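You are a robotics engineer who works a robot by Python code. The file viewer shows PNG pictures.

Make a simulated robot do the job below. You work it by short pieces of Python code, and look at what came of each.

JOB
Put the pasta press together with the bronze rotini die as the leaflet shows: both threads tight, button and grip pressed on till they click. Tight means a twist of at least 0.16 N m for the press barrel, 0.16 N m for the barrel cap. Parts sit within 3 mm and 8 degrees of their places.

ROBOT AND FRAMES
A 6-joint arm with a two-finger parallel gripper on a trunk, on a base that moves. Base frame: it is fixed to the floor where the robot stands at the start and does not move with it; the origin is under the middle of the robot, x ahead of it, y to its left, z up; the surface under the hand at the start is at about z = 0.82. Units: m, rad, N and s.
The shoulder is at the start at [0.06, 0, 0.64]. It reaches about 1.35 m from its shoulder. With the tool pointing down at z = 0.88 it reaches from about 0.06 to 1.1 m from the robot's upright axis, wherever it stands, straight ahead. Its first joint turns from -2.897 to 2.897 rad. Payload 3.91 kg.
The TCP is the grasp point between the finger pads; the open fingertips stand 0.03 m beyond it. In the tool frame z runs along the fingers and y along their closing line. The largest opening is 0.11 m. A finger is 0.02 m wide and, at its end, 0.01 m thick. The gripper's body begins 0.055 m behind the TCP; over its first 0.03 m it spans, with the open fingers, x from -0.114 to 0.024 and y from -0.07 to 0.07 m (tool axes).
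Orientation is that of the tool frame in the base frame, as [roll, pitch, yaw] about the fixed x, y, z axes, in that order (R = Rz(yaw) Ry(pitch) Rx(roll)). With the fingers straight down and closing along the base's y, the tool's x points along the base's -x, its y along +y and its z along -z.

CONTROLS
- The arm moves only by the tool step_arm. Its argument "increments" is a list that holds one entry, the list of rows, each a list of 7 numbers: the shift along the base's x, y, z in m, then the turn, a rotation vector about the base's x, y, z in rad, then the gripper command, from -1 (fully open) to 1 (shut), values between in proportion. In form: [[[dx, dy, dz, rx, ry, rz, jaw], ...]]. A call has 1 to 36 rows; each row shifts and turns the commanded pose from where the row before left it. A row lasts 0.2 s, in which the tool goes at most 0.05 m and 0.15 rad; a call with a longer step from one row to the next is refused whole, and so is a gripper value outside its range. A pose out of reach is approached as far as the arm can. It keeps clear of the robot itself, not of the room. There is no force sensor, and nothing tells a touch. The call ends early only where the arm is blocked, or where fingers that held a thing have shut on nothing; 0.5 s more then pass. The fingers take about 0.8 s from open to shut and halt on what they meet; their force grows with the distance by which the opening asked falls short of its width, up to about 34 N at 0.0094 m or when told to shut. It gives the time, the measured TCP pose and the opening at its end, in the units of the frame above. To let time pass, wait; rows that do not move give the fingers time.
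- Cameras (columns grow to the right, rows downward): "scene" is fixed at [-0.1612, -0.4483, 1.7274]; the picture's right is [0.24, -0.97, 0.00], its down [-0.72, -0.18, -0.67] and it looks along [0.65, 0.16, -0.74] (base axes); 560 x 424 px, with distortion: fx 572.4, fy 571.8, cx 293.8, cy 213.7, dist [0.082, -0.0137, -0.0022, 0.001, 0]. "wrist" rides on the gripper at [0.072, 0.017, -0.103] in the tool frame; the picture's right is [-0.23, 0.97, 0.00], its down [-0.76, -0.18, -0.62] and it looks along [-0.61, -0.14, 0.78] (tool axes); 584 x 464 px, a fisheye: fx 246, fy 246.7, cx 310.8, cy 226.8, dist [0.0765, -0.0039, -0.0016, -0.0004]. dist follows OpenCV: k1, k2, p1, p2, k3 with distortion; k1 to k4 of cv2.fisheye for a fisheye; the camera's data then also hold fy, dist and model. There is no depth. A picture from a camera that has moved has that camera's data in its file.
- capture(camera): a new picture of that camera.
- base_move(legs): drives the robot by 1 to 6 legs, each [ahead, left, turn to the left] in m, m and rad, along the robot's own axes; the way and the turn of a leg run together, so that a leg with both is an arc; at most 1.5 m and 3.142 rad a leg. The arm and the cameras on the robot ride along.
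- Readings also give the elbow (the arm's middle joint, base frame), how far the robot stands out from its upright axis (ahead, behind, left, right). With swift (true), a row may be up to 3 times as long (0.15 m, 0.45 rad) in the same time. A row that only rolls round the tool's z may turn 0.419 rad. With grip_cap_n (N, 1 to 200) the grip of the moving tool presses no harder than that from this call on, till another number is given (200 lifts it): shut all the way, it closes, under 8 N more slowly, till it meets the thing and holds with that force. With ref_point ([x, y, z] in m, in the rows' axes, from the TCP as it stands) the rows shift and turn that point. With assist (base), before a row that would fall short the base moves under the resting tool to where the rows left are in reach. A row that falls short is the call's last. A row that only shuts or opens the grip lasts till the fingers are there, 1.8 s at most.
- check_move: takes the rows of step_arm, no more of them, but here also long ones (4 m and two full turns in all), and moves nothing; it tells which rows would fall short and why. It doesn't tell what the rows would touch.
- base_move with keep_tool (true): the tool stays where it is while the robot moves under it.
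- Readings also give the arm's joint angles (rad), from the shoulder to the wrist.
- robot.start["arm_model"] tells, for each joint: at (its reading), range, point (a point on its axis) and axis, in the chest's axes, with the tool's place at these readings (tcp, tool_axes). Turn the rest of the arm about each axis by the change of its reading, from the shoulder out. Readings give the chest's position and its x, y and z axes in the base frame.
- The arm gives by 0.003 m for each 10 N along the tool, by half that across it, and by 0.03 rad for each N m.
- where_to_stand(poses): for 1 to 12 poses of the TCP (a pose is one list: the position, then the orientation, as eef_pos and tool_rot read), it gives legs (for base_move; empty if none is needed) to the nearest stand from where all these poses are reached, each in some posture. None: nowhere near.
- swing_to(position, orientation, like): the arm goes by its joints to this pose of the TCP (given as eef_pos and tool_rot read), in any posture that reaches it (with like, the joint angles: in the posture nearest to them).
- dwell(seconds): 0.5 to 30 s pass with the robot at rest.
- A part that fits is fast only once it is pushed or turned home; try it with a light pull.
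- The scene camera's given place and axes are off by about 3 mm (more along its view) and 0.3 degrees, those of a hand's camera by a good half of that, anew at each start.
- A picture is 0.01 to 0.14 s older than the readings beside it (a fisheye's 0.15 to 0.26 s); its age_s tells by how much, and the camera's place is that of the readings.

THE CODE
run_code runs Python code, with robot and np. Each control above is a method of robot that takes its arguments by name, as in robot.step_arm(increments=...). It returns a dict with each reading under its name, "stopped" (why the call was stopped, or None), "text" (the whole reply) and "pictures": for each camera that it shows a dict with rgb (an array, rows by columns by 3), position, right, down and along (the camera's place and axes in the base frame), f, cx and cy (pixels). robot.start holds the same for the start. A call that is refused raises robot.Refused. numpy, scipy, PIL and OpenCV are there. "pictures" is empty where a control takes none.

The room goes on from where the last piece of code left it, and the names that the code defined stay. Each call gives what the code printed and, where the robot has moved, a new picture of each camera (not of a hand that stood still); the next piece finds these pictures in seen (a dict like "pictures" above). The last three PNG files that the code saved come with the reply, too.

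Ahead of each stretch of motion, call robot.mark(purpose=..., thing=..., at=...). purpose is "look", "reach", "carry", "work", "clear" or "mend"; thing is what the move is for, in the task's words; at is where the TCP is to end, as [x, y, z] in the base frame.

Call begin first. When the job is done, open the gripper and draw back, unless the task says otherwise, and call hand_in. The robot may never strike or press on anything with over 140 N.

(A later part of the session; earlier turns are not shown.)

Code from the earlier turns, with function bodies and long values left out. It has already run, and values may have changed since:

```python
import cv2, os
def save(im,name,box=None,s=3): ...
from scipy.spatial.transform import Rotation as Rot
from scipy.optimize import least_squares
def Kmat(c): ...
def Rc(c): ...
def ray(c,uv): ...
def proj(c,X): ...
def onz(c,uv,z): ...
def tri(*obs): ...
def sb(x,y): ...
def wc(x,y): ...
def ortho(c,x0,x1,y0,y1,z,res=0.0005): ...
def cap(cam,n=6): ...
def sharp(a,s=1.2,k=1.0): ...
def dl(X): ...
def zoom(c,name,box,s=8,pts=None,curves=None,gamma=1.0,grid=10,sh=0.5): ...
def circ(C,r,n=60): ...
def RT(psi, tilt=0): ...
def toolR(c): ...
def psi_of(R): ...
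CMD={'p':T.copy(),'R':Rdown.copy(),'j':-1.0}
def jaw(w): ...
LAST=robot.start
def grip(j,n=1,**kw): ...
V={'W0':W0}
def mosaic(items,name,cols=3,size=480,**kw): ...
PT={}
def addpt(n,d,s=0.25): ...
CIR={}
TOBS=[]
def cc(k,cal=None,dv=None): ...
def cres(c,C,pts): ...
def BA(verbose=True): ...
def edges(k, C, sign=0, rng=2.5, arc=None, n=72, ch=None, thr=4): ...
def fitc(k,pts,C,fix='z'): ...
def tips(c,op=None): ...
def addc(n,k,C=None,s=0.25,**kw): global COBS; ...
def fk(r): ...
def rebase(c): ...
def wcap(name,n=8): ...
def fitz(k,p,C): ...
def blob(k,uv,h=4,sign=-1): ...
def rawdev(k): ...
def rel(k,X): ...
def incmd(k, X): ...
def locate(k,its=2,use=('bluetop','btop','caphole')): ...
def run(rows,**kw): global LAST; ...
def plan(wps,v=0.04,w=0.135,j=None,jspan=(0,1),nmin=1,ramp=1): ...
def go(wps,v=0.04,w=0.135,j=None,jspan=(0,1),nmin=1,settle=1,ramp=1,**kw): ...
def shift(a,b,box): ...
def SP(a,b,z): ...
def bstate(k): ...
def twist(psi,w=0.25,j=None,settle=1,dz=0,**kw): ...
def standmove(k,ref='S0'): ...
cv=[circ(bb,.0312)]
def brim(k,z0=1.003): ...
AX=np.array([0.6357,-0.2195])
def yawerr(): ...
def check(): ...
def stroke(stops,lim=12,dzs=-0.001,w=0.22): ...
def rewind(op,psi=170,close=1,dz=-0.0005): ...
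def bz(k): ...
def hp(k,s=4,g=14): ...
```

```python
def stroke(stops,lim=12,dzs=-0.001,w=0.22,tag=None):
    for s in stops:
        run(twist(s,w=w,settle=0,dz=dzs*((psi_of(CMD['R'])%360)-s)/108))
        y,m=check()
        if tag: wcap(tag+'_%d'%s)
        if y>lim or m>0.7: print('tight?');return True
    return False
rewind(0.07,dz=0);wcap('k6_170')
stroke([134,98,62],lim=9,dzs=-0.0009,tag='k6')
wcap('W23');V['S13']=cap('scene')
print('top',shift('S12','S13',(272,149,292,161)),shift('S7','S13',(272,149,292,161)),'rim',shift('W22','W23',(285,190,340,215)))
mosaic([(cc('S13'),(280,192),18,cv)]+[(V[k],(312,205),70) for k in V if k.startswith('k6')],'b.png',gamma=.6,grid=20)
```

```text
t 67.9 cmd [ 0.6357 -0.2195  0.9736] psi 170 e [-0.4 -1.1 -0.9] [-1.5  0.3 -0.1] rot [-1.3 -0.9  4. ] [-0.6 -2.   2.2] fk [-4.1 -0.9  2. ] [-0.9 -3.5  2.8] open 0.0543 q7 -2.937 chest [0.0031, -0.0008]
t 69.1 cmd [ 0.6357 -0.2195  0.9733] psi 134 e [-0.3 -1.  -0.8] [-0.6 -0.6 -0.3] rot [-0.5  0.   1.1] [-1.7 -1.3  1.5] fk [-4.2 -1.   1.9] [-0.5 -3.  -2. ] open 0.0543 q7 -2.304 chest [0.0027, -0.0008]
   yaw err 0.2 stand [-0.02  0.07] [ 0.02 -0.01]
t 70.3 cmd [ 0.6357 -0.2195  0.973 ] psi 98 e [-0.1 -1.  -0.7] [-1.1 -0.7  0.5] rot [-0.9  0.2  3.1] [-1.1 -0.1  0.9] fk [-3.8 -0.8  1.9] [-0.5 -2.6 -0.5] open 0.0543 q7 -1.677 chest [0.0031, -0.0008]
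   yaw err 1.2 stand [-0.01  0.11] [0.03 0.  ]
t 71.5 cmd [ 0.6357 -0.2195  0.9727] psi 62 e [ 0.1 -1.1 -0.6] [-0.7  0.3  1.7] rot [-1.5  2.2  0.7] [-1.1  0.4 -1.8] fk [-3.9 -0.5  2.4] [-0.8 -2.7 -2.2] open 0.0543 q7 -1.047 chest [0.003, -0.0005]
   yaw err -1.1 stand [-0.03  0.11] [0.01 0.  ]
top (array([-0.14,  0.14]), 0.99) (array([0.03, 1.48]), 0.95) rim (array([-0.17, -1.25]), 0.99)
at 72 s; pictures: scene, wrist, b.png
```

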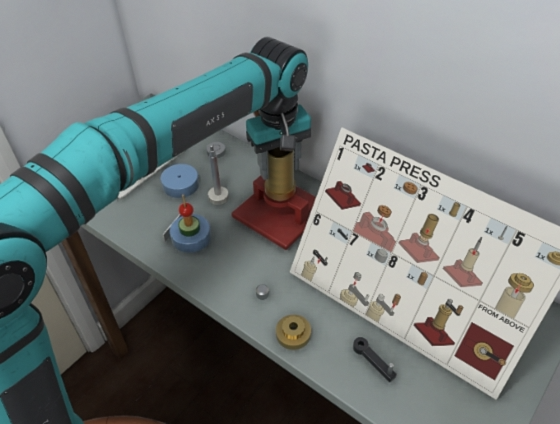

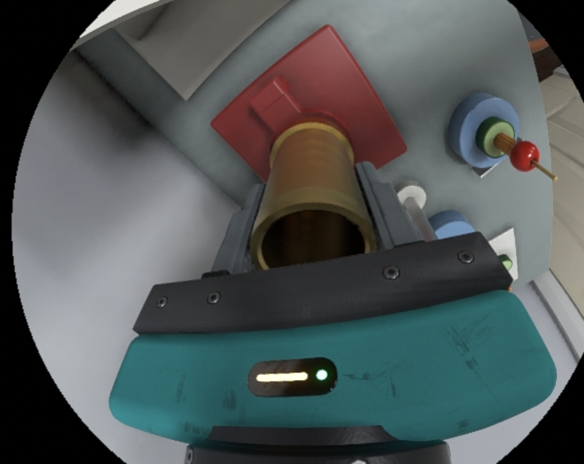

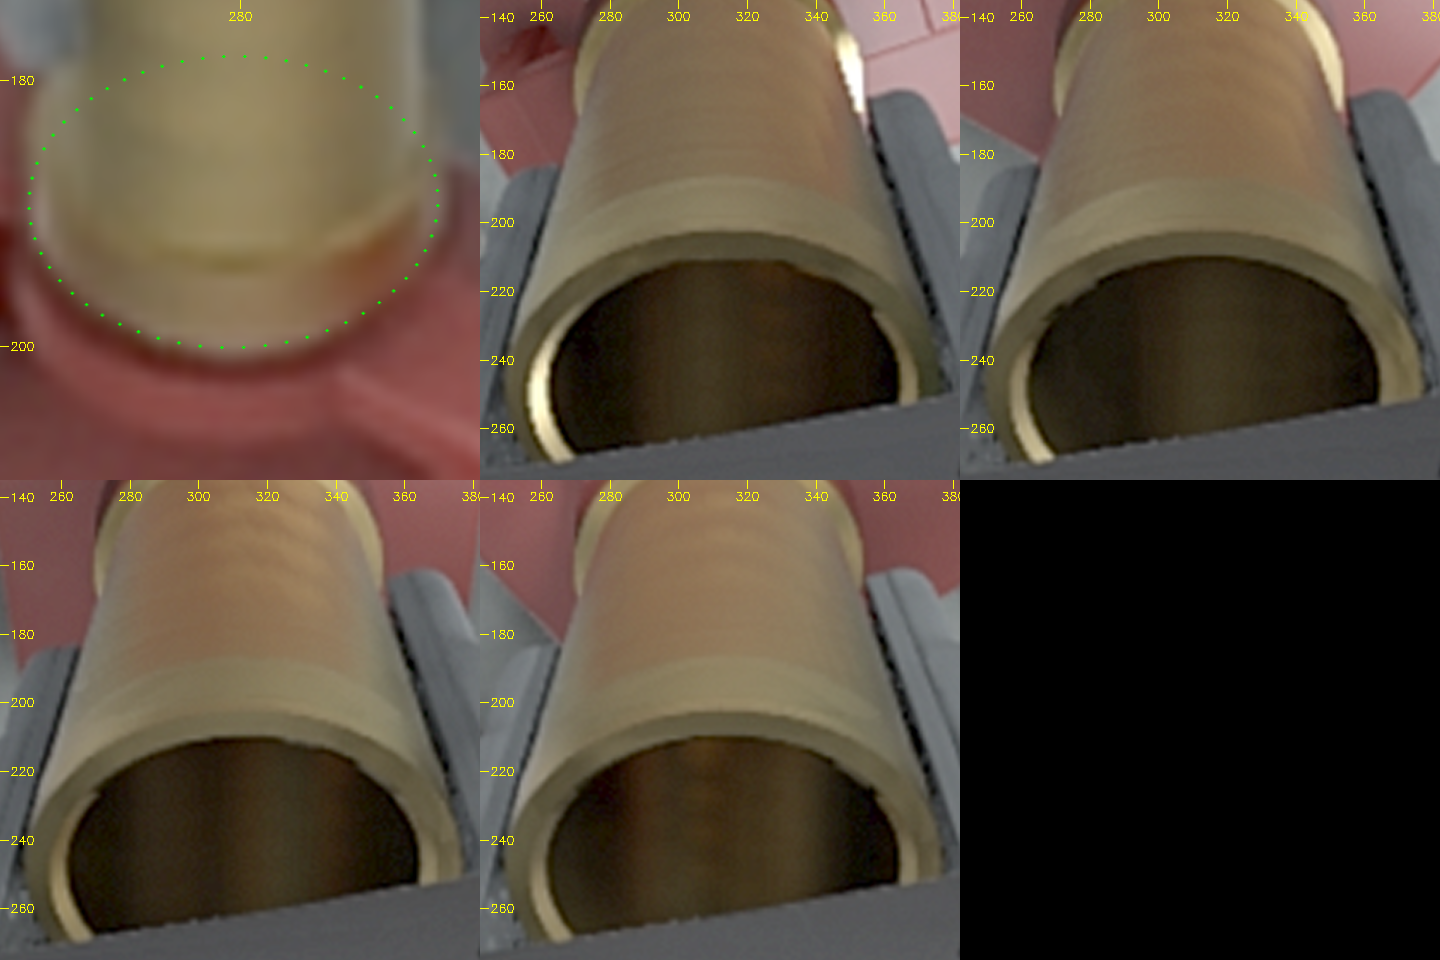

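```python
rewind(0.07,dz=0);wcap('k7_170')
stroke([134,98,62],lim=9,dzs=-0.0008,tag='k7')
wcap('W24');V['S14']=cap('scene')
print('top',shift('S13','S14',(272,149,292,161)),shift('S7','S14',(272,149,292,161)),'rim',shift('W23','W24',(285,190,340,215)))
mosaic([(cc(k),(280,192),18,cv) for k in ('S13','S14')]+[(V[k],(312,205),70) for k in V if k.startswith('k7')],'b.png',gamma=.6,grid=20)
```

```text
t 74.5 cmd [ 0.6357 -0.2195  0.9727] psi 170 e [ 0.1 -1.5 -1. ] [ 0.  -0.7  0.3] rot [-0.9  0.7  3.8] [ 1.3 -0.9  2.2] fk [-3.9 -1.2  2.2] [ 1.3 -3.3  1.4] open 0.0539 q7 -2.937 chest [0.0031, -0.0008]
t 75.7 cmd [ 0.6357 -0.2195  0.9724] psi 134 e [-0.8 -0.5  0.6] [-0.7 -0.9  0.1] rot [-0.5  0.5  1.6] [2.1 0.2 0.5] fk [-3.9 -1.1  2.5] [ 1.3 -3.3 -0.3] open 0.0539 q7 -2.307 chest [0.0031, -0.0008]
   yaw err 0.6 stand [-0.    0.03] [-0.   -0.01]
t 77.0 cmd [ 0.6357 -0.2195  0.9722] psi 98 e [-1.  -0.5  0.6] [-0.6 -1.7  0.2] rot [ 0.5 -1.1 -1.3] [ 0.8 -0.8 -1.1] fk [-3.7 -1.1  2.2] [ 1.  -4.2 -2. ] open 0.0539 q7 -1.677 chest [0.0031, -0.0008]
   yaw err -1.5 stand [-0.03  0.12] [0.02 0.01]
t 78.1 cmd [ 0.6357 -0.2195  0.9719] psi 62 e [-1.1 -0.4  0.7] [-1.2  0.1  0.1] rot [ 0.9 -0.3 -1.3] [ 2.4 -2.  -0.8] fk [-3.7 -0.7  2.7] [ 0.6 -5.6 -0.8] open 0.0539 q7 -1.049 chest [0.0027, -0.0008]
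   yaw err -1.0 stand [-0.01  0.1 ] [ 0.   -0.02]
top (array([0.27, 0.42]), 0.98) (array([0.38, 1.83]), 0.91) rim (array([1.17, 2.45]), 0.97)
at 78 s; pictures: scene, wrist, b.png
```

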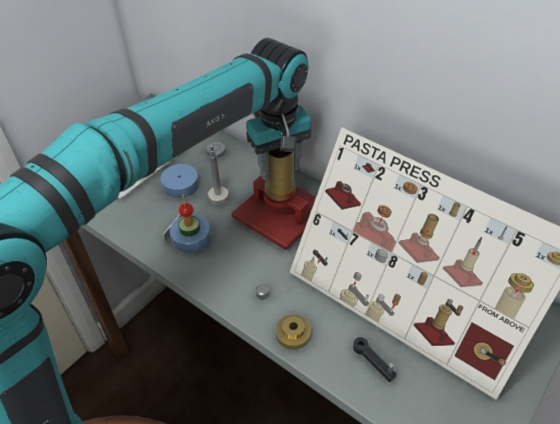

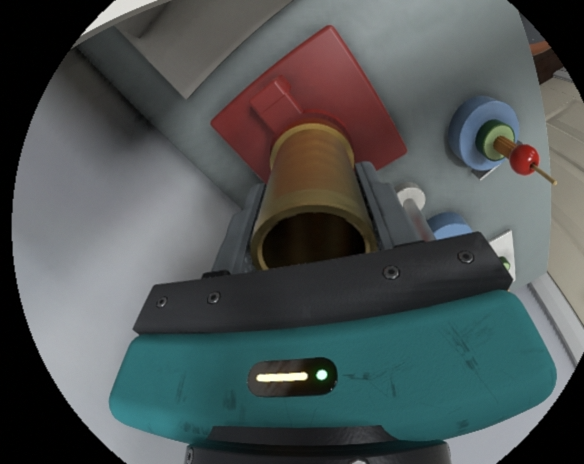

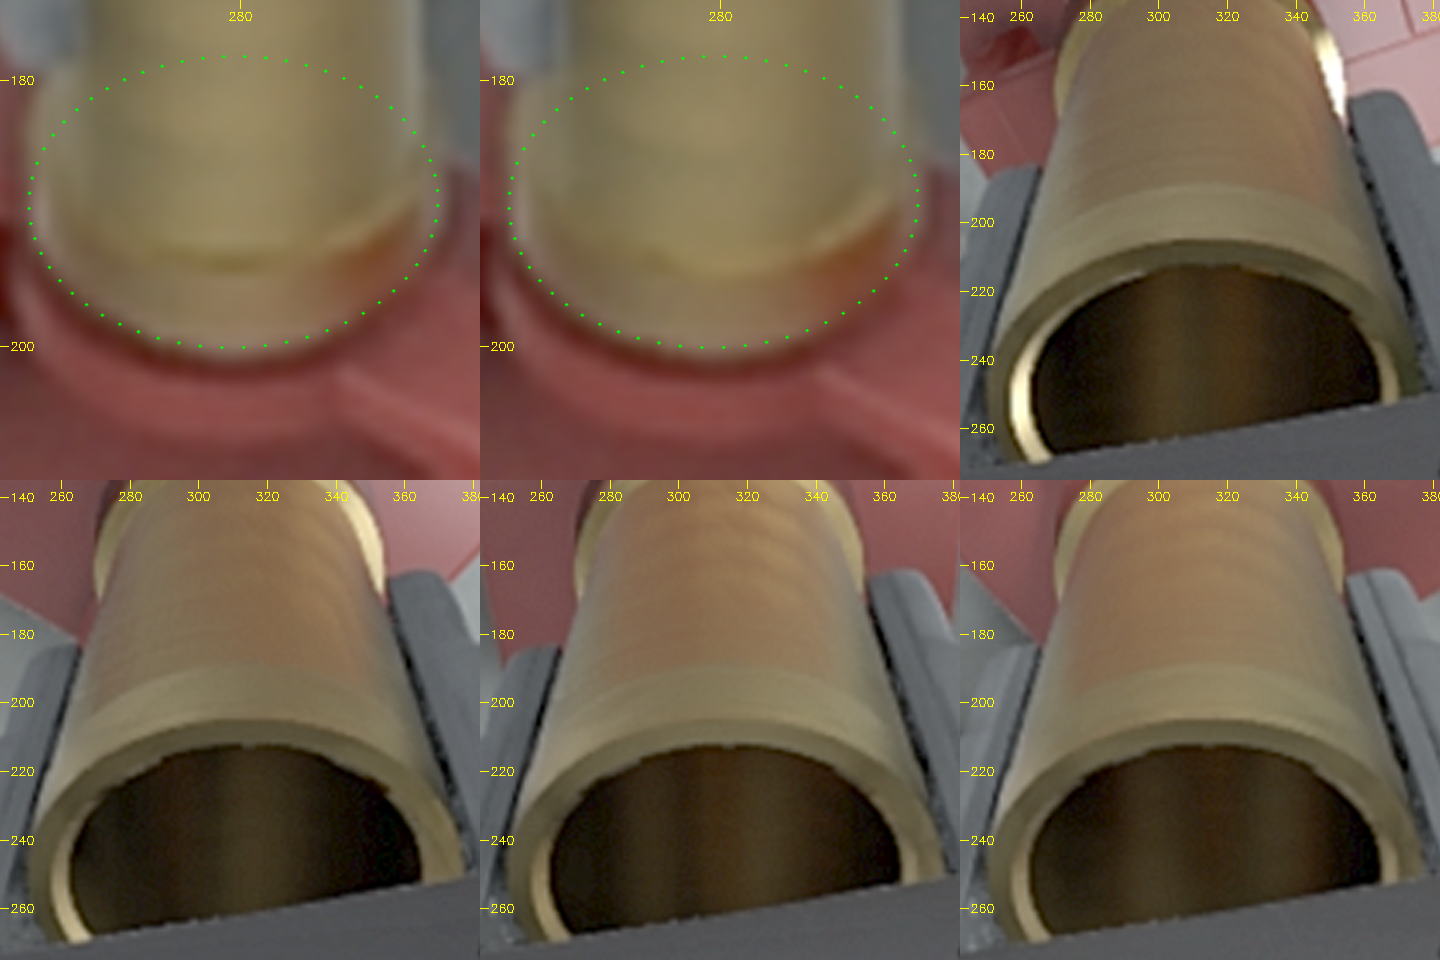

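```python
ks=('S5','S6','S7','S8','S9','S10','S11','S12','S13','S14')
for k in ks:
    im=V[k]['rgbf'];g=im[:,274:285,1].mean(1)/im[160:170,230:250,1].mean()*110
    print(k,np.round(g[190:206]).astype(int),np.round(g[150:161]).astype(int))
for a,b in zip(ks[1:-1],ks[2:]):print(a,b,shift(a,b,(273,190,287,201)),shift(a,b,(274,151,285,160)))
```

```text
S5 [82 83 76 45 41 79 99 64 54 53 44 31 28 33 35 35] [77 74 73 73 73 74 74 75 75 76 77]
S6 [135 133 134 133 127 125 124 124 118  93  68  45  40  52  54  55] [ 30  21  14  12  22  70 117 130 125 124 124]
S7 [76 75 73 71 69 68 68 68 67 54 38 25 22 30 32 32] [13 12 11 10 12 28 55 79 75 75 75]
S8 [137 134 129 128 128 128 128 128 126 100  71  46  41  57  60  60] [ 35  26  19  16  22  59 107 142 136 135 136]
S9 [76 75 69 66 67 67 66 67 66 57 39 24 22 29 31 30] [12 11  9  8  8 18 43 77 75 73 74]
S10 [75 75 78 80 70 67 66 66 66 60 41 23 21 28 30 30] [ 9  7  7  6  6 13 38 70 74 72 72]
S11 [76 75 76 78 70 66 66 65 65 61 41 23 20 28 30 30] [14  8  7  7  6  8 27 58 75 72 71]
S12 [77 77 75 72 70 66 66 66 66 63 43 23 20 30 32 31] [16 11 10 10  9 11 19 47 80 76 75]
S13 [79 79 78 67 63 67 66 66 66 65 48 24 19 29 32 31] [16  8  7  7  6  7 14 40 78 77 75]
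S14 [76 76 76 74 71 65 63 63 63 62 47 24 18 28 30 30] [19 11  7  7  6  6 10 32 65 74 71]
S6 S7 (array([0.11, 0.15]), 0.87) (array([0.24, 0.62]), 0.94)
S7 S8 (array([0.19, 0.02]), 0.95) (array([-1.07, -0.22]), 0.98)
S8 S9 (array([-0.14,  0.22]), 0.97) (array([0.16, 0.46]), 0.96)
S9 S10 (array([-0.25,  0.23]), 0.8) (array([-0.36,  0.12]), 0.99)
S10 S11 (array([0.32, 0.08]), 0.96) (array([0.16, 0.37]), 0.99)
S11 S12 (array([0.52, 0.07]), 0.94) (array([-0.02,  0.42]), 0.99)
S12 S13 (array([0.08, 0.2 ]), 0.82) (array([-0.18,  0.13]), 1.0)
S13 S14 (array([-0.46,  0.06]), 0.8) (array([0.37, 0.24]), 0.99)
at 78 s; pictures: none, as the robot has not moved
```

```python
def rimrow(k):
    im=V[k]['rgbf'];g=im[150:166,274:285,1].mean(1);lo=g[3:6].min();hi=g[-4:].mean();h=(lo+hi)/2;i=5+np.argmax(g[5:]>h);return round(150+i-1+(h-g[i-1])/(g[i]-g[i-1]),2)
print([rimrow(k) for k in ks[2:]])
prev=rimrow('S14')
for n_ in (8,9):
    rewind(0.07,dz=0);wcap('k%d_170'%n_)
    t=stroke([134,98,62],lim=7,dzs=-0.00075,tag='k%d'%n_)
    V['Sk%d'%n_]=cap('scene');r_=rimrow('Sk%d'%n_);print('rim row',r_)
    if t or r_-prev<0.12:break
    prev=r_
mosaic([(cc(k),(280,192),18,cv) for k in ('S14','Sk%d'%n_)],'b.png',cols=2,gamma=.6,grid=20)
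```

```text
[np.float64(155.6), np.float64(155.39), np.float64(155.96), np.float64(156.07), np.float64(156.43), np.float64(156.87), np.float64(157.06), np.float64(157.24)]
t 81.4 cmd [ 0.6357 -0.2195  0.9719] psi 170 e [-0.9 -2.  -0.9] [-0.2 -0.6 -0.1] rot [0.2 0.2 3.3] [0.  1.2 2.2] fk [-2.7 -1.   1.1] [ 1.8 -2.2  2.4] open 0.0533 q7 -2.937 chest [0.0033, -0.0009]
t 82.6 cmd [ 0.6357 -0.2195  0.9717] psi 134 e [-1.2 -2.2 -0.9] [-0.9 -0.9  0.7] rot [ 0.3 -1.1  8.8] [3.  0.5 7.5] fk [-3.7 -0.9  1.4] [ 2.1 -2.1  6.7] open 0.0533 q7 -2.313 chest [0.0034, -0.0012]
   yaw err 7.7 stand [-0.01  0.07] [ 0.02 -0.02]
tight?
rim row 158.84
at 83 s; pictures: scene, wrist, b.png
```

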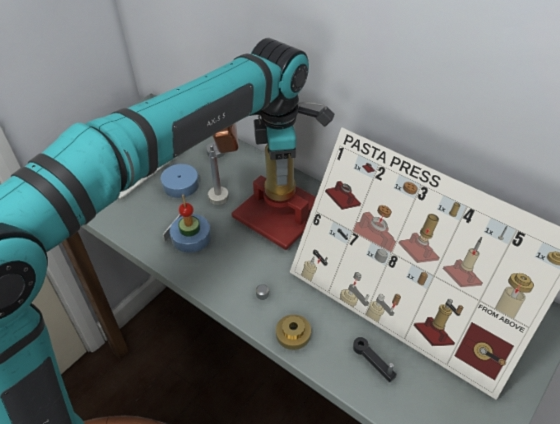

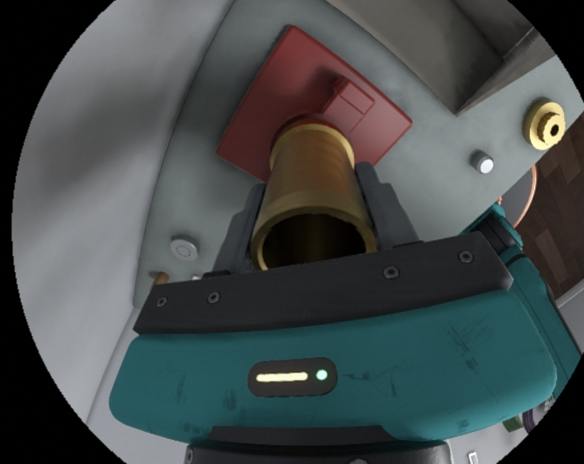

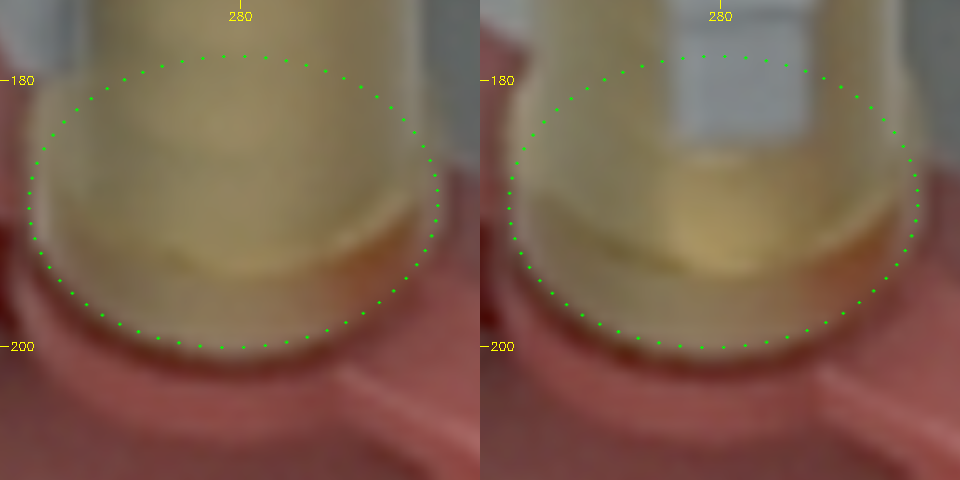

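```python
stroke([116],lim=30,dzs=-0.0003,tag='k8',w=0.12)
for a,b in (('k6_134','k7_134'),('k7_134','k8_134')):
    print(a,b,shift(a,b,(472,150,498,176)),shift(a,b,(168,232,202,262)),shift(a,b,(280,20,305,42)))
print(shift('k8_170','k8_134',(285,195,340,218)),shift('k8_134','k8_116',(285,195,340,218)))
```

```text
t 83.8 cmd [ 0.6357 -0.2195  0.9716] psi 116 e [-1.4 -2.2 -0.9] [-2.1 -1.3 -0.2] rot [-0.8  1.3  5.9] [ 2.  -0.5  5.7] fk [-3.7 -1.4  1.4] [ 1.7 -2.9  4.9] open 0.0533 q7 -1.998 chest [0.0035, -0.0012]
   yaw err 5.5 stand [-0.04  0.02] [ 0.01 -0.02]
k6_134 k7_134 (array([-0.57,  3.02]), 0.99) (array([-1.84, -1.03]), 0.98) (array([ 1.58, -0.14]), 0.98)
k7_134 k8_134 (array([ 0.77, -0.23]), 0.99) (array([0.32, 1.19]), 0.99) (array([-0.54,  0.23]), 0.99)
(array([-1.19, -0.07]), 0.85) (array([ 0.81, -0.16]), 0.92)
at 84 s; pictures: scene, wrist
```

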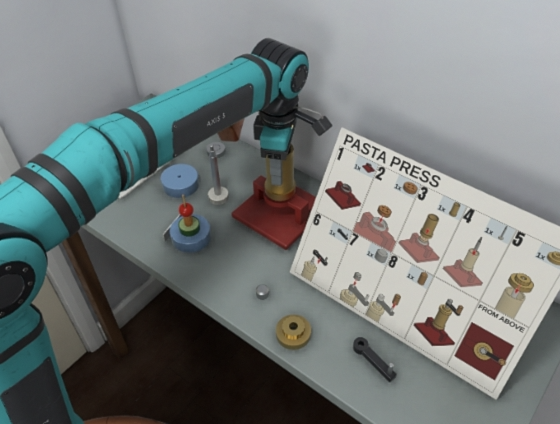

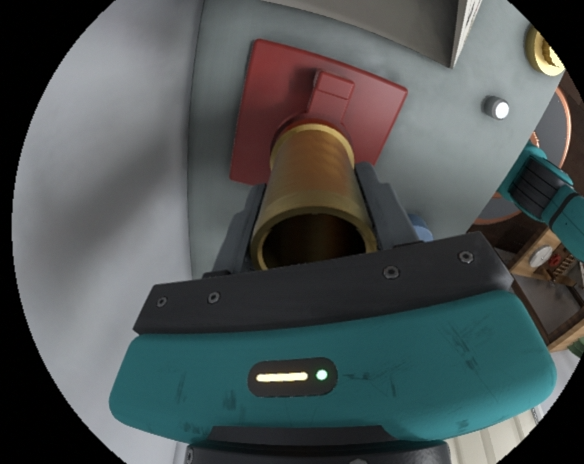

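```python
stroke([98,62],lim=30,dzs=0,tag='k8',w=0.2)
V['Sk8']=cap('scene');print('rim row',rimrow('Sk8'),shift('S14','Sk8',(272,149,292,161)))
robot.dwell(seconds=0.5);wcap('L1')
def relpose(a,b,zpl=.82,mask=None):
    # small pose change of the wrist camera between two views, from the static scene
    A=V[a]['rgb'].mean(2).astype(np.uint8);B=V[b]['rgb'].mean(2).astype(np.uint8)
    m=np.zeros_like(A);cv2.circle(m,(311,227),285,255,-1);m[225:]=0;m[100:,205:420]=0
    p=cv2.goodFeaturesToTrack(A,150,0.03,6,mask=m);q,st,er=cv2.calcOpticalFlowPyrLK(A,B,p,None,winSize=(13,13),maxLevel=2)
    p=p[st[:,0]==1,0];q=q[st[:,0]==1,0];c=cc(a);X=onz(c,p,zpl);ok=(np.linalg.norm(X-c['tcp'],axis=1)<.6)&(ray(c,p)[:,2]<-.3);X=X[ok];q=q[ok]
    def f(x):
        Y=Rot.from_rotvec(x[3:]).inv().apply(X-c['tcp']-x[:3])+c['tcp'];return np.r_[(proj(c,Y)-q).ravel(),x[3:5]*30]
    r=least_squares(f,np.zeros(6),loss='soft_l1',f_scale=.1,x_scale=1e-3);print(a,b,'mm/mrad',np.round(r.x*1e3,2),len(X),np.median(np.abs(r.fun)));return r.x
```

```text
t 84.8 cmd [ 0.6357 -0.2195  0.9716] psi 98 e [-1.4 -1.5 -0.3] [-2.3 -0.7 -0.7] rot [ 0.2 -0.6  3.3] [1.1 0.3 3.9] fk [-3.7 -1.5  1.4] [ 1.7 -3.   2. ] open 0.0533 q7 -1.681 chest [0.0034, -0.0012]
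   yaw err 3.1 stand [-0.04  0.07] [ 0.   -0.02]
t 86.2 cmd [ 0.6357 -0.2195  0.9716] psi 62 e [-1.7 -1.3 -0.5] [-2.3 -1.3 -0.7] rot [-0.3  0.7  5.4] [ 2.5 -0.5  3.2] fk [-4.5 -1.1  0.6] [ 0.6 -0.8  4.7] open 0.0533 q7 -1.054 chest [0.003, -0.0012]
   yaw err 4.4 stand [0.01 0.11] [ 0.02 -0.02]
rim row 157.24 (array([0.01, 0.21]), 0.98)
at 87 s; pictures: scene, wrist
```

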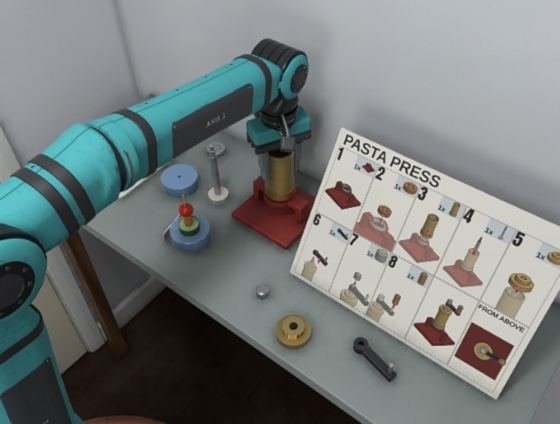

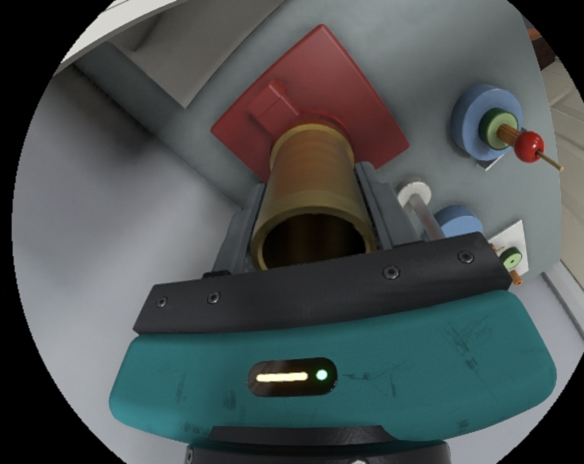

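```python
def rimfit(k,z0=.0245):
    c=cc(k);C=np.r_[c['tcp']+c['R']@[-.0016,0,-z0],.0272]
    for rng in (3,1.5):
        p=np.r_[edges(k,C,sign=1,rng=rng,arc=(140,220),n=144),edges(k,C,sign=-1,ch=[1,0,-1],rng=rng,arc=(62,80,280,298),n=144)]
        D=fitc(k,p,C,'r');C=D[0]
    return rel(k,C[:3]),p
for s in (170,134,98,62):
    for a,b in ((6,7),(7,8)):
        A='k%d_%d'%(a,s);B='k%d_%d'%(b,s)
        relpose(A,B);print('    rim',shift(A,B,(280,195,345,220))[0],'collar',shift(A,B,(285,116,340,136))[0],np.round(rimfit(A)[0]*1e3,2),np.round(rimfit(B)[0]*1e3,2))
relpose('k8_62','L1');relpose('W17','L1')
mosaic([(V[k],(312,205),70) for k in ('k8_170','k8_134','k8_116','k8_98','k8_62','L1')],'b.png',gamma=.6,grid=20)
```

```text
k6_170 k7_170 mm/mrad [ 0.49 -0.   -0.94  0.23  0.21 -0.79] 20 0.06584159630800457
    rim [0.74 2.51] collar [0.13 0.87] [-24.75 -10.49  -3.66] [-23.67  -9.51  -5.97]
k7_170 k8_170 mm/mrad [ 0.13 -0.1  -1.1  -0.78 -0.18  1.39] 23 0.06818746166820233
    rim [-0.08  1.14] collar [0.08 0.51] [-23.67  -9.51  -5.97] [-28.37 -12.09  -1.87]
k6_134 k7_134 mm/mrad [ 1.1  -1.63 -1.4   7.24  3.17 14.87] 34 0.09794938863866703
    rim [0.42 2.53] collar [0.25 0.89] [ -7.2    0.6  -23.96] [ 11.95  10.74 -43.03]
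k7_134 k8_134 mm/mrad [ 0.36 -0.68 -1.93  2.74  3.24 -5.13] 33 0.048649308199884445
    rim [-0.89  1.31] collar [0.05 0.49] [ 11.95  10.74 -43.03] [ 12.99  11.67 -45.26]
k6_98 k7_98 mm/mrad [ -0.72  -1.49  -0.98   5.26  -3.19 -25.45] 55 0.2218915524652374
    rim [1.05 2.32] collar [0.25 0.88] [-97.34 -49.31  68.01] [-60.31 -29.21  30.29]
k7_98 k8_98 mm/mrad [ -0.    -0.38  -1.39   0.86   1.02 -22.58] 54 0.19395372132191824
    rim [-0.23  1.18] collar [-0.03  0.47] [-60.31 -29.21  30.29] [-112.8   -58.2    82.14]
k6_62 k7_62 mm/mrad [-0.57  0.76  0.39 -7.27 -1.29 12.97] 24 0.16311887582415352
    rim [0.86 2.45] collar [0.27 0.84] [-36.31 -16.41   7.33] [ -0.31   4.15 -30.85]
k7_62 k8_62 mm/mrad [  0.02   0.15  -0.95  -0.81   1.46 -21.06] 27 0.07817892871645427
    rim [-0.05  1.15] collar [-0.02  0.5 ] [ -0.31   4.15 -30.85] [-25.57 -10.34  -4.94]
k8_62 L1 mm/mrad [ -0.45  -0.94  -0.83   7.56  -3.49 -44.41] 27 0.1997582741708186
W17 L1 mm/mrad [ -3.48   0.28  -8.44  -7.16 -10.65 -17.76] 24 0.3079557252181676
at 87 s; pictures: b.png
```

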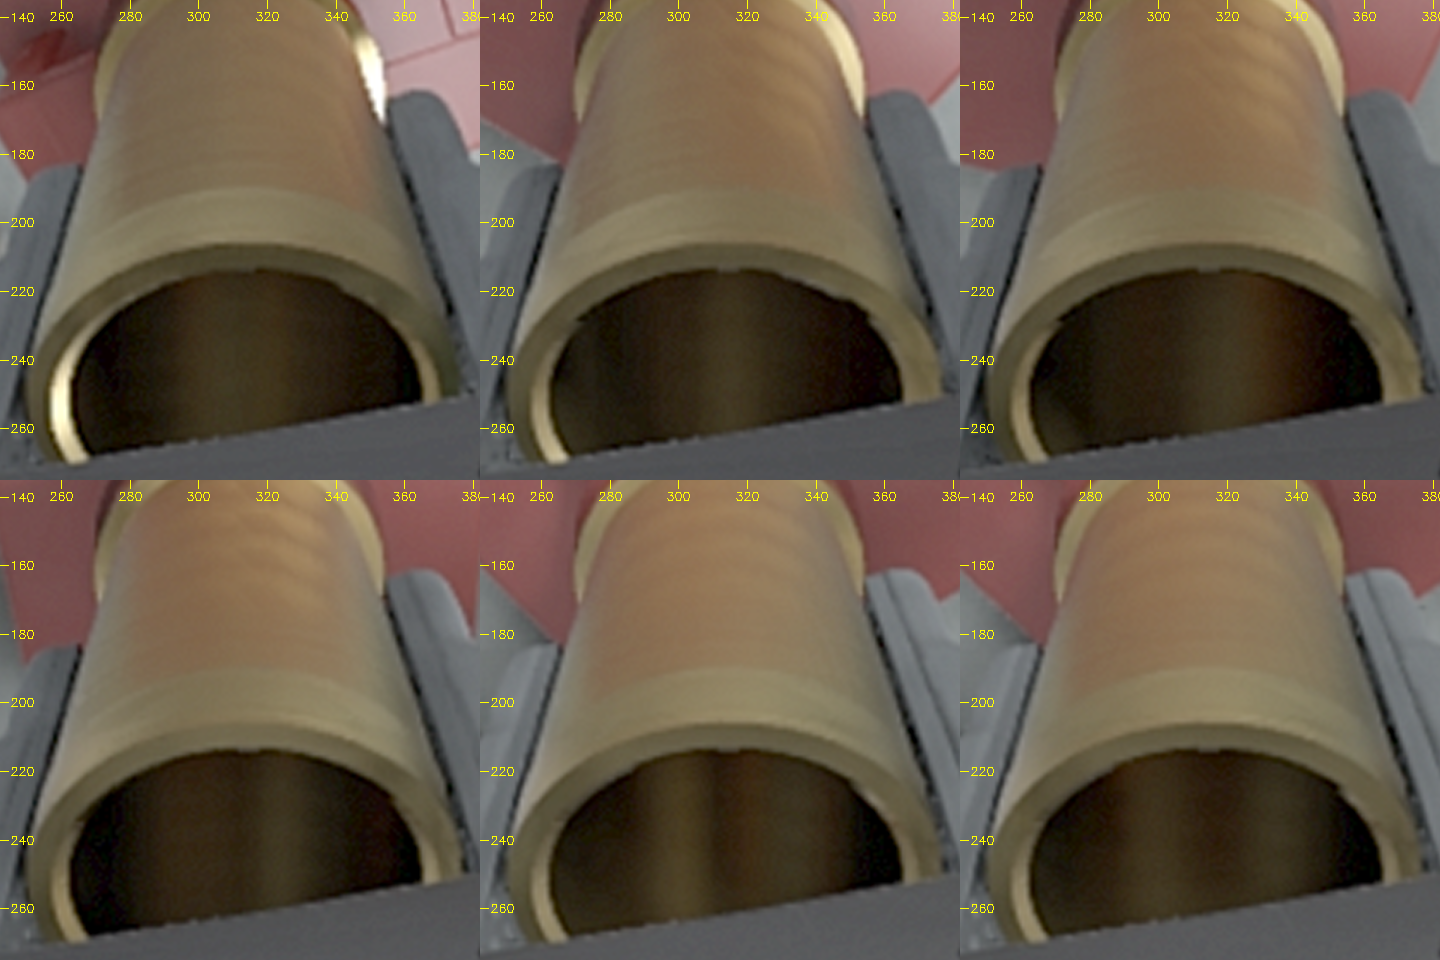

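```python
def stroke(stops,lim=12,dzs=-0.001,w=0.22,tag=None):
    o0=LAST['opening']
    for s in stops:
        run(twist(s,w=w,settle=0,dz=dzs*((psi_of(CMD['R'])%360)-s)/108))
        y,m=check()
        if tag: wcap(tag+'_%d'%s)
        if y>lim or m>0.7 or abs(LAST['opening']-o0)>0.00025: print('tight?');return True
    return False
rewind(0.07,dz=-0.0004);wcap('k9_170');relpose('k8_170','k9_170');print('    rim',shift('k8_170','k9_170',(280,195,345,220))[0],'collar',shift('k8_170','k9_170',(285,116,340,136))[0])
t=stroke([134,98,62],lim=13,dzs=-0.00075,tag='k9')
V['Sk9']=cap('scene');print('rim row',rimrow('Sk9'),shift('Sk8','Sk9',(272,149,292,161)))
mosaic([(cc(k),(280,192),18,cv) for k in ('Sk8','Sk9')],'b.png',cols=2,gamma=.6,grid=20)
```

```text
t 89.7 cmd [ 0.6357 -0.2195  0.9712] psi 170 e [-2.6 -0.2  1.1] [-2.7 -1.1  2.5] rot [-1.9 -2.3  7.5] [-1.6 -1.4  4.2] fk [-4.1 -1.2  3.4] [-0.9 -3.9  4.7] open 0.054 q7 -2.939 chest [0.0027, -0.0008]
k8_170 k9_170 mm/mrad [-0.89  0.45  0.88 -0.3  -1.5   0.76] 15 0.07841202389396074
    rim [-0.74 -5.28] collar [-0.26 -1.79]
t 90.9 cmd [ 0.6357 -0.2195  0.9709] psi 134 e [-2.4  0.   1.2] [-1.  -0.8  1.9] rot [-1.  -2.1  3.5] [-0.7 -0.9  2.5] fk [-3.8 -1.1  3.7] [-1.2 -4.9  1.1] open 0.054 q7 -2.307 chest [0.0027, -0.0008]
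   yaw err 2.4 stand [0.   0.06] [ 0.02 -0.01]
t 92.2 cmd [ 0.6357 -0.2195  0.9707] psi 98 e [-1.5  0.2  1.6] [-0.9 -0.2  1.6] rot [-2.5  0.2 -1.5] [-0.8  0.8 -1.1] fk [-3.3 -0.1  3.7] [-2.7 -2.8 -1.2] open 0.054 q7 -1.674 chest [0.0031, -0.0008]
   yaw err -1.3 stand [-0.03  0.11] [0.   0.03]
t 93.3 cmd [ 0.6357 -0.2195  0.9704] psi 62 e [-1.3  0.1  1.7] [-1.6 -0.2  2.7] rot [-1.5  0.   3.5] [-2.5  0.5  2.2] fk [-3.3 -0.2  4. ] [-2.7 -2.8  2.1] open 0.054 q7 -1.049 chest [0.0031, -0.0008]
   yaw err 2.6 stand [0.   0.11] [0.01 0.02]
rim row 157.33 (array([ 0.1 , -0.12]), 0.95)
at 93 s; pictures: scene, wrist, b.png
```

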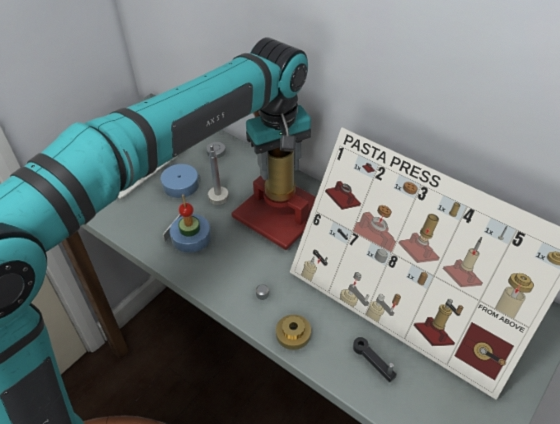

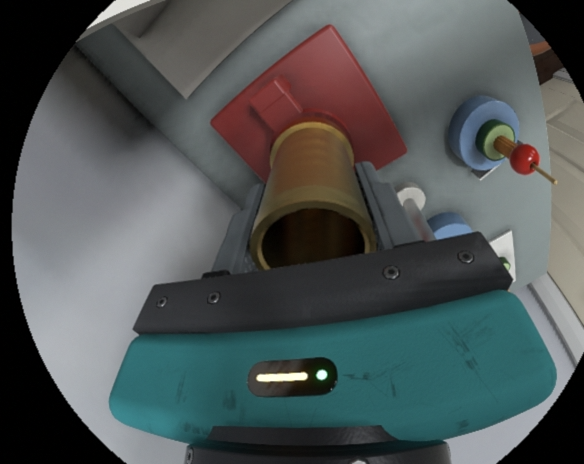

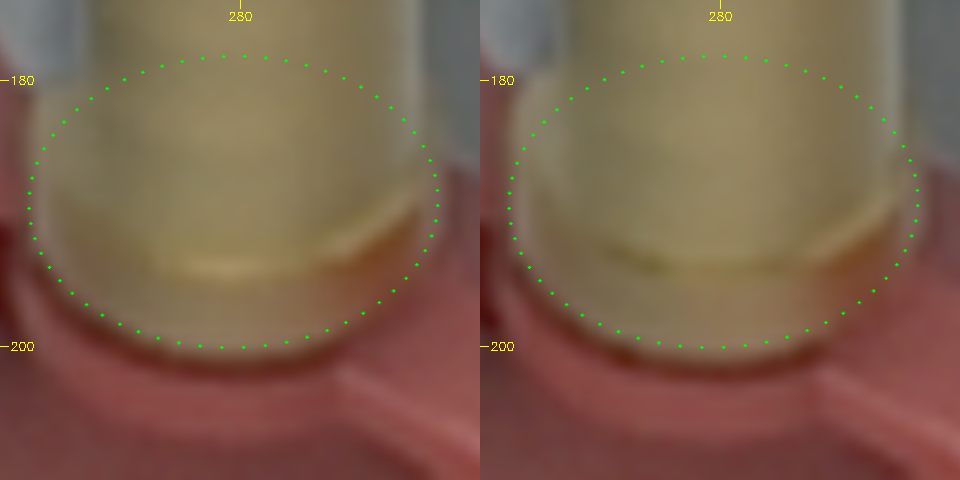

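```python
run([[0,0,0,0,0,0,1]]);wcap('P0');V['SP0']=cap('scene')
run([[0,0,.002,0,0,0,1]]*2+[[0,0,0,0,0,0,1]]);wcap('P1');V['SP1']=cap('scene')
relpose('P0','P1');print('rim',shift('P0','P1',(280,195,345,220)),'scene',rimrow('SP0'),rimrow('SP1'));standmove('SP1')
relpose('L1','P0');print('rim',shift('L1','P0',(280,195,345,220))[0],'collar',shift('L1','P0',(285,116,340,136))[0])
mosaic([(cc(k),(280,192),18,cv) for k in ('S3','SP0','SP1')]+[(V[k],(312,135),40) for k in ('W17','L1','P0')],'b.png',cols=3,gamma=.6,grid=20)
```

```text
t 93.6 cmd [ 0.6357 -0.2195  0.9704] psi 62 e [-1.3  0.1  1.7] [-1.6 -0.2  2.7] rot [-1.5  0.   3.5] [-2.5  0.5  2.2] fk [-3.3 -0.2  4. ] [-2.7 -2.8  2.1] open 0.054 q7 -1.049 chest [0.0031, -0.0008]
t 94.3 cmd [ 0.6357 -0.2195  0.9744] psi 62 e [-1.3  0.1 -2.3] [-1.6 -0.2 -1.2] rot [-1.4  0.2  4.4] [-2.5  0.5  4.2] fk [-3.3 -1.4 -0.5] [-2.6 -2.3  2.1] open 0.054 q7 -1.051 chest [0.0036, -0.0009]
P0 P1 mm/mrad [-0.03  0.04  0.04 -0.09 -0.04  0.77] 26 0.027602803076476334
rim (array([-0.18, -0.03]), 0.99) scene 157.33 157.3
stand shift (array([-0.02,  0.08]), 0.97) (array([ 0.01, -0.  ]), 0.99)
L1 P0 mm/mrad [ 1.67  0.4   0.4   0.25  5.92 -2.11] 26 0.14256695873893932
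rim [-0.1  -5.02] collar [-0.18 -1.87]
at 94 s; pictures: scene, wrist, b.png
```

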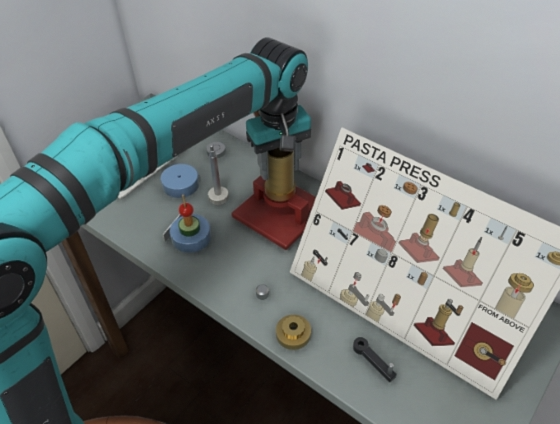

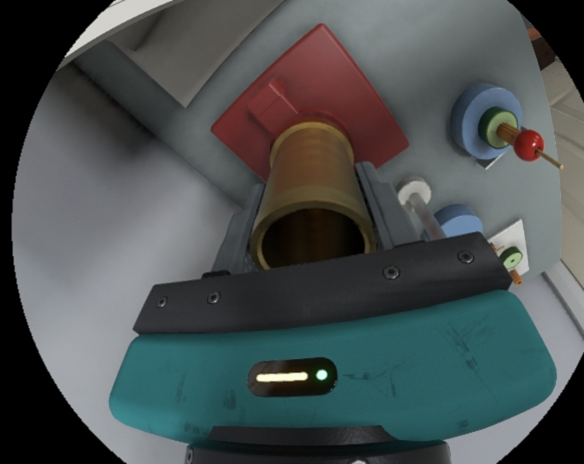

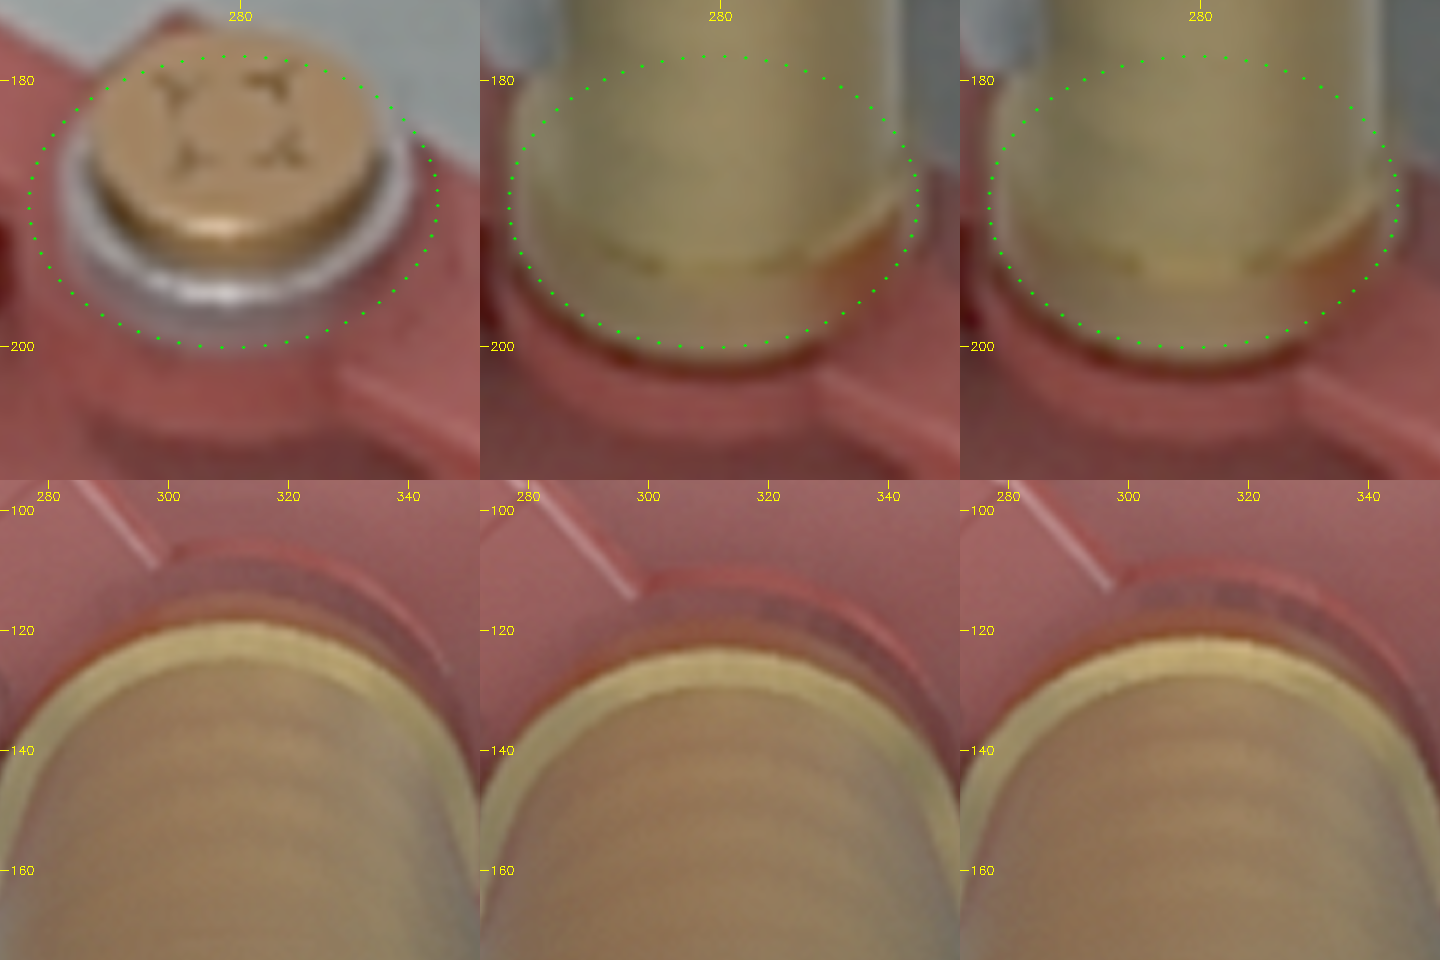

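```python
CMD['p']=CMD['p']+[-.0008,.0004,.0017]
def rewind(op,psi=170,close=1,dz=0,to=None):
    t_=np.array(twist(psi,w=0.38,j=jaw(op),settle=0))
    if to is not None:t_[1:4,:3]+=(np.array(to)-CMD['p'])/3
    run(np.r_[[[0,0,0,0,0,0,jaw(op)]],t_,[[0,0,0,0,0,0,close],[0,0,dz,0,0,0,close]]])
rewind(0.07,to=[*AX,0.9721]);wcap('k10_170');relpose('k9_170','k10_170');print('    rim',shift('k9_170','k10_170',(280,195,345,220))[0],'collar',shift('k9_170','k10_170',(285,116,340,136))[0])
t=stroke([134,98,62],lim=13,dzs=-0.00075,tag='k10')
V['Sk10']=cap('scene');print('rim row',rimrow('Sk10'),shift('Sk9','Sk10',(272,149,292,161)))
mosaic([(cc(k),(280,192),18,cv) for k in ('Sk9','Sk10')],'b.png',cols=2,gamma=.6,grid=20)
```

```text
t 97.7 cmd [ 0.6357 -0.2195  0.9721] psi 170 e [-1.1 -0.7  0.3] [-0.1 -1.1 -1.3] rot [0.8 1.1 3.5] [2.4 0.8 0.2] fk [-3.7 -1.3  1.2] [ 0.7 -0.1  1.7] open 0.0543 q7 -2.936 chest [0.0028, -0.0009]
k9_170 k10_170 mm/mrad [ 0.86 -0.08 -0.89 -0.74  2.62 -3.39] 18 0.08002348637552359
    rim [0.49 2.92] collar [0.15 0.99]
t 99.0 cmd [ 0.6357 -0.2195  0.9718] psi 134 e [-1.3 -0.8  0.4] [-1.4 -0.3  0.2] rot [1.2 1.7 3.5] [0.7 0.9 3.5] fk [-3.2 -1.   1.5] [ 1.8 -2.7  0.7] open 0.0543 q7 -2.307 chest [0.0028, -0.0009]
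   yaw err 2.6 stand [-0.02  0.06] [ 0.01 -0.  ]
t 100.2 cmd [ 0.6357 -0.2195  0.9716] psi 98 e [-1.4 -0.8  0.4] [-1.8 -1.6  0.3] rot [ 0.7 -0.2  1.6] [ 1.8 -1.1  2.8] fk [-3.8 -1.3  0.8] [ 2.1 -1.9  0. ] open 0.0543 q7 -1.679 chest [0.0026, -0.0008]
   yaw err 1.5 stand [-0.04  0.1 ] [ 0.03 -0.03]
t 101.3 cmd [ 0.6357 -0.2195  0.9713] psi 62 e [-0.7 -1.3 -0.5] [-1.6 -0.8 -0.1] rot [ 0.   0.5 22.8] [-1.1  0.4 21.2] fk [-3.7 -0.7  2.1] [ 0.7 -5.5 22.3] open 0.0543 q7 -1.072 chest [0.0028, -0.0009]
   yaw err 22.1 stand [-0.01  0.08] [ 0.   -0.02]
tight?
rim row 157.5 (array([0.24, 0.33]), 0.97)
at 101 s; pictures: scene, wrist, b.png
```

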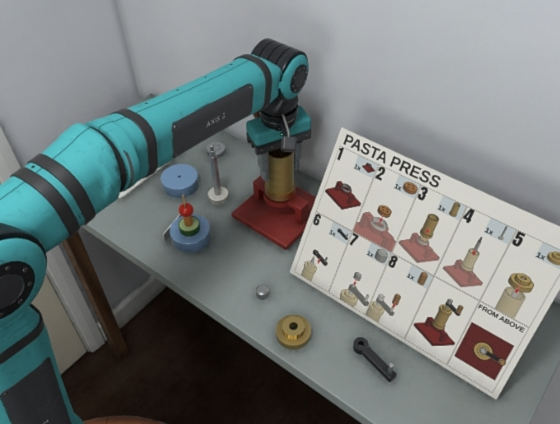

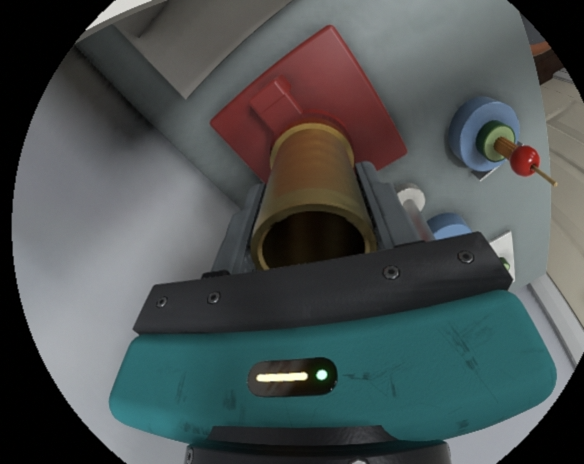

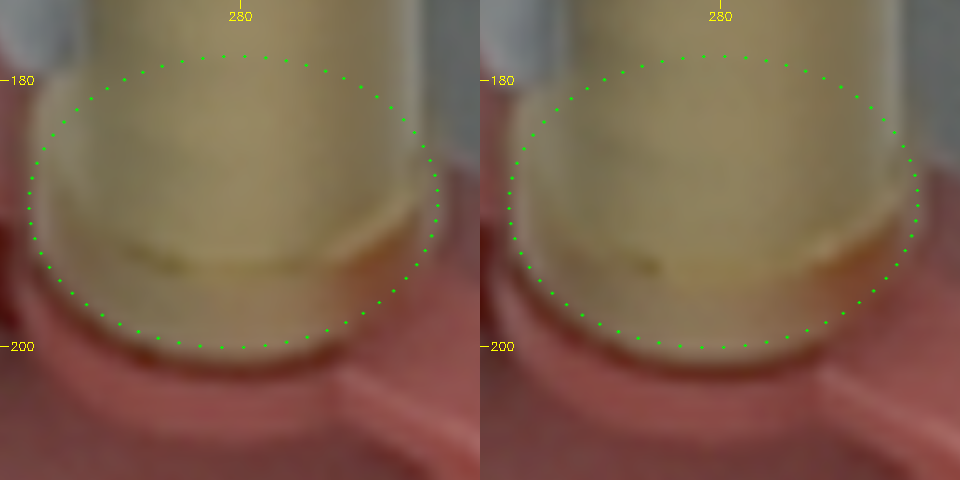

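```python
for k in ('W0','W2','W3','S0'):
    addc('pdisc',k,np.r_[.6455,-.0775,.830,.0215],sign=-1,rng=2.5)
for k in ('k10_170','W15'):
    locate(k)
    addc('pdisc',k,sign=-1,rng=2.5,arc=(80,250))
addpt('tip',{'P0':(560,167.5)},1.0)
addpt('cuc',{'P0':blob('P0',proj(cc('P0'),PT['cuc']),4)},.4)
addc('pdisc','P0',sign=-1,rng=3,arc=(60,250))
addc('bluetop','P0',sign=-1,rng=3,ch=[0,.3,.7],arc=(110,240))
TOBS[:]=[(o[0],o[1],o[2],1.5) for o in TOBS]
BA()
pd=CIR['pdisc'][:3]
cv=[circ([*pd[:2],z],r_,24) for z,r_ in ((.945,.0075),(.96,.006),(.975,.0035))]
mosaic([(cc(k),[*pd[:2],.955],h,cv) for k,h in (('S3',14),('W15',22),('k10_170',24))]+[(cc(k),[*pd[:2],.955],h) for k,h in (('S3',14),('W15',22),('k10_170',24),('W7',24),('W4',24),('W0',24))],'a.png',gamma=.8)
```

```text
pdisc W0 (array([ 0.6468, -0.0771,  0.83  ,  0.0218]), 0.17, 65)
pdisc W2 (array([ 0.6482, -0.0743,  0.83  ,  0.0221]), 0.11, 43)
pdisc W3 (array([ 0.6494, -0.0735,  0.83  ,  0.0222]), 0.16, 27)
pdisc S0 (array([ 0.6477, -0.075 ,  0.83  ,  0.0219]), 0.12, 72)
bluetop k10_170 (array([0.6638, 0.0194, 0.8442, 0.0397]), 0.17, 58)
btop k10_170 (array([ 0.4252, -0.2387,  0.8341,  0.0097]), 0.09, 37)
pdisc k10_170 (array([ 0.6444, -0.0713,  0.83  ,  0.0245]), 0.21, 27)
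bluetop W15 (array([0.6647, 0.0176, 0.8442, 0.0398]), 0.11, 58)
btop W15 (array([ 0.4267, -0.24  ,  0.8341,  0.0093]), 0.11, 72)
pdisc W15 (array([ 0.6472, -0.0769,  0.83  ,  0.0205]), 0.21, 31)
pdisc P0 (array([ 0.6464, -0.0764,  0.83  ,  0.021 ]), 0.24, 39)
bluetop P0 (array([0.6638, 0.0165, 0.8442, 0.0401]), 0.07, 18)
rms {'P0': 0.46, 'S0': 0.34, 'W0': 0.33, 'W1': 0.36, 'W15': 0.45, 'W2': 0.36, 'W3': 0.32, 'W4': 0.62, 'W5': 0.76, 'W7': 0.39, 'W8': 0.26, 'k10_170': 0.31}
wrist [    0.05    -1.1      0.25     0.39     0.49     1.02    -0.77 -1150.23
   413.59] +- [  0.45   0.38   0.74   1.77   1.9    1.9    1.71 514.52 507.8 ]
scene [   0.22   -3.82    6.15    1.52   -0.35   -5.96    1.73 -106.25   39.78]
P0 [-0.5  -0.38  1.19  1.45 -0.37 -0.11]
W0 [-0.35  1.7  -0.1  -0.08 -1.87  1.81]
W1 [ 1.23  0.42 -0.51 -0.55  2.2   0.44]
W15 [-1.01  0.12 -0.54  2.81 -1.37  1.28]
W2 [ 0.05  0.21  0.69 -3.03  0.48 -1.03]
W3 [ 0.02 -0.41 -0.86  1.15  1.84 -1.82]
W4 [-0.56 -1.06  0.57  3.7  -0.39  1.3 ]
W5 [-0.4   0.2   0.55 -1.18 -1.51  1.8 ]
W7 [ 0.88 -0.52 -2.12 -3.02 -0.28 -0.88]
W8 [ 0.21 -0.4   1.74  0.19  1.26 -3.77]
k10_170 [ 0.01  0.03 -0.77 -0.4  -1.68  0.49]
y0 [ 0.4628 -0.166   0.8321] [0.52 0.51 1.01]
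y1 [ 0.4481 -0.1695  0.8318] [0.54 0.52 1.01]
y2 [ 0.4445 -0.1552  0.8316] [0.55 0.52 1.  ]
y3 [ 0.459  -0.1517  0.8321] [0.52 0.51 1.  ]
blue [0.6626 0.018  0.8451] [0.62 0.64 1.03]
button [ 0.4272 -0.2401  0.8356] [0.62 0.54 0.98]
caphole [ 0.3598 -0.3175  0.8459] [0.81 0.72 0.99]
cuc [0.6509 0.1761 0.8393] [0.86 1.08 1.39]
tip [ 0.5264 -0.0591  0.9423] [0.48 0.55 0.92]
bc1 [0.5892 0.1279 0.8185] [0.92 1.65 3.98]
bc2 [0.6536 0.2827 0.8205] [1.55 2.5  2.78]
ring [ 0.6352 -0.219   0.8978  0.0265] [0.44 0.45 0.87 0.09]
bluetop [0.6633 0.0185 0.8437 0.0399] [0.54 0.6  0.96 0.11]
die [ 0.4536 -0.1608  0.8296  0.0214] [0.52 0.49 0.93 0.08]
btop [ 0.4263 -0.2402  0.8338  0.0093] [0.62 0.54 0.98 0.06]
barrel [0.5288 0.0691 0.927  0.0274] [0.54 0.64 0.99 0.14]
bore [0.5289 0.0691 0.9257 0.0224] [0.53 0.63 0.87 0.09]
pdisc [ 0.6462 -0.0763  0.832   0.0217] [0.45 0.48 0.93 0.09]
at 101 s; pictures: a.png
```

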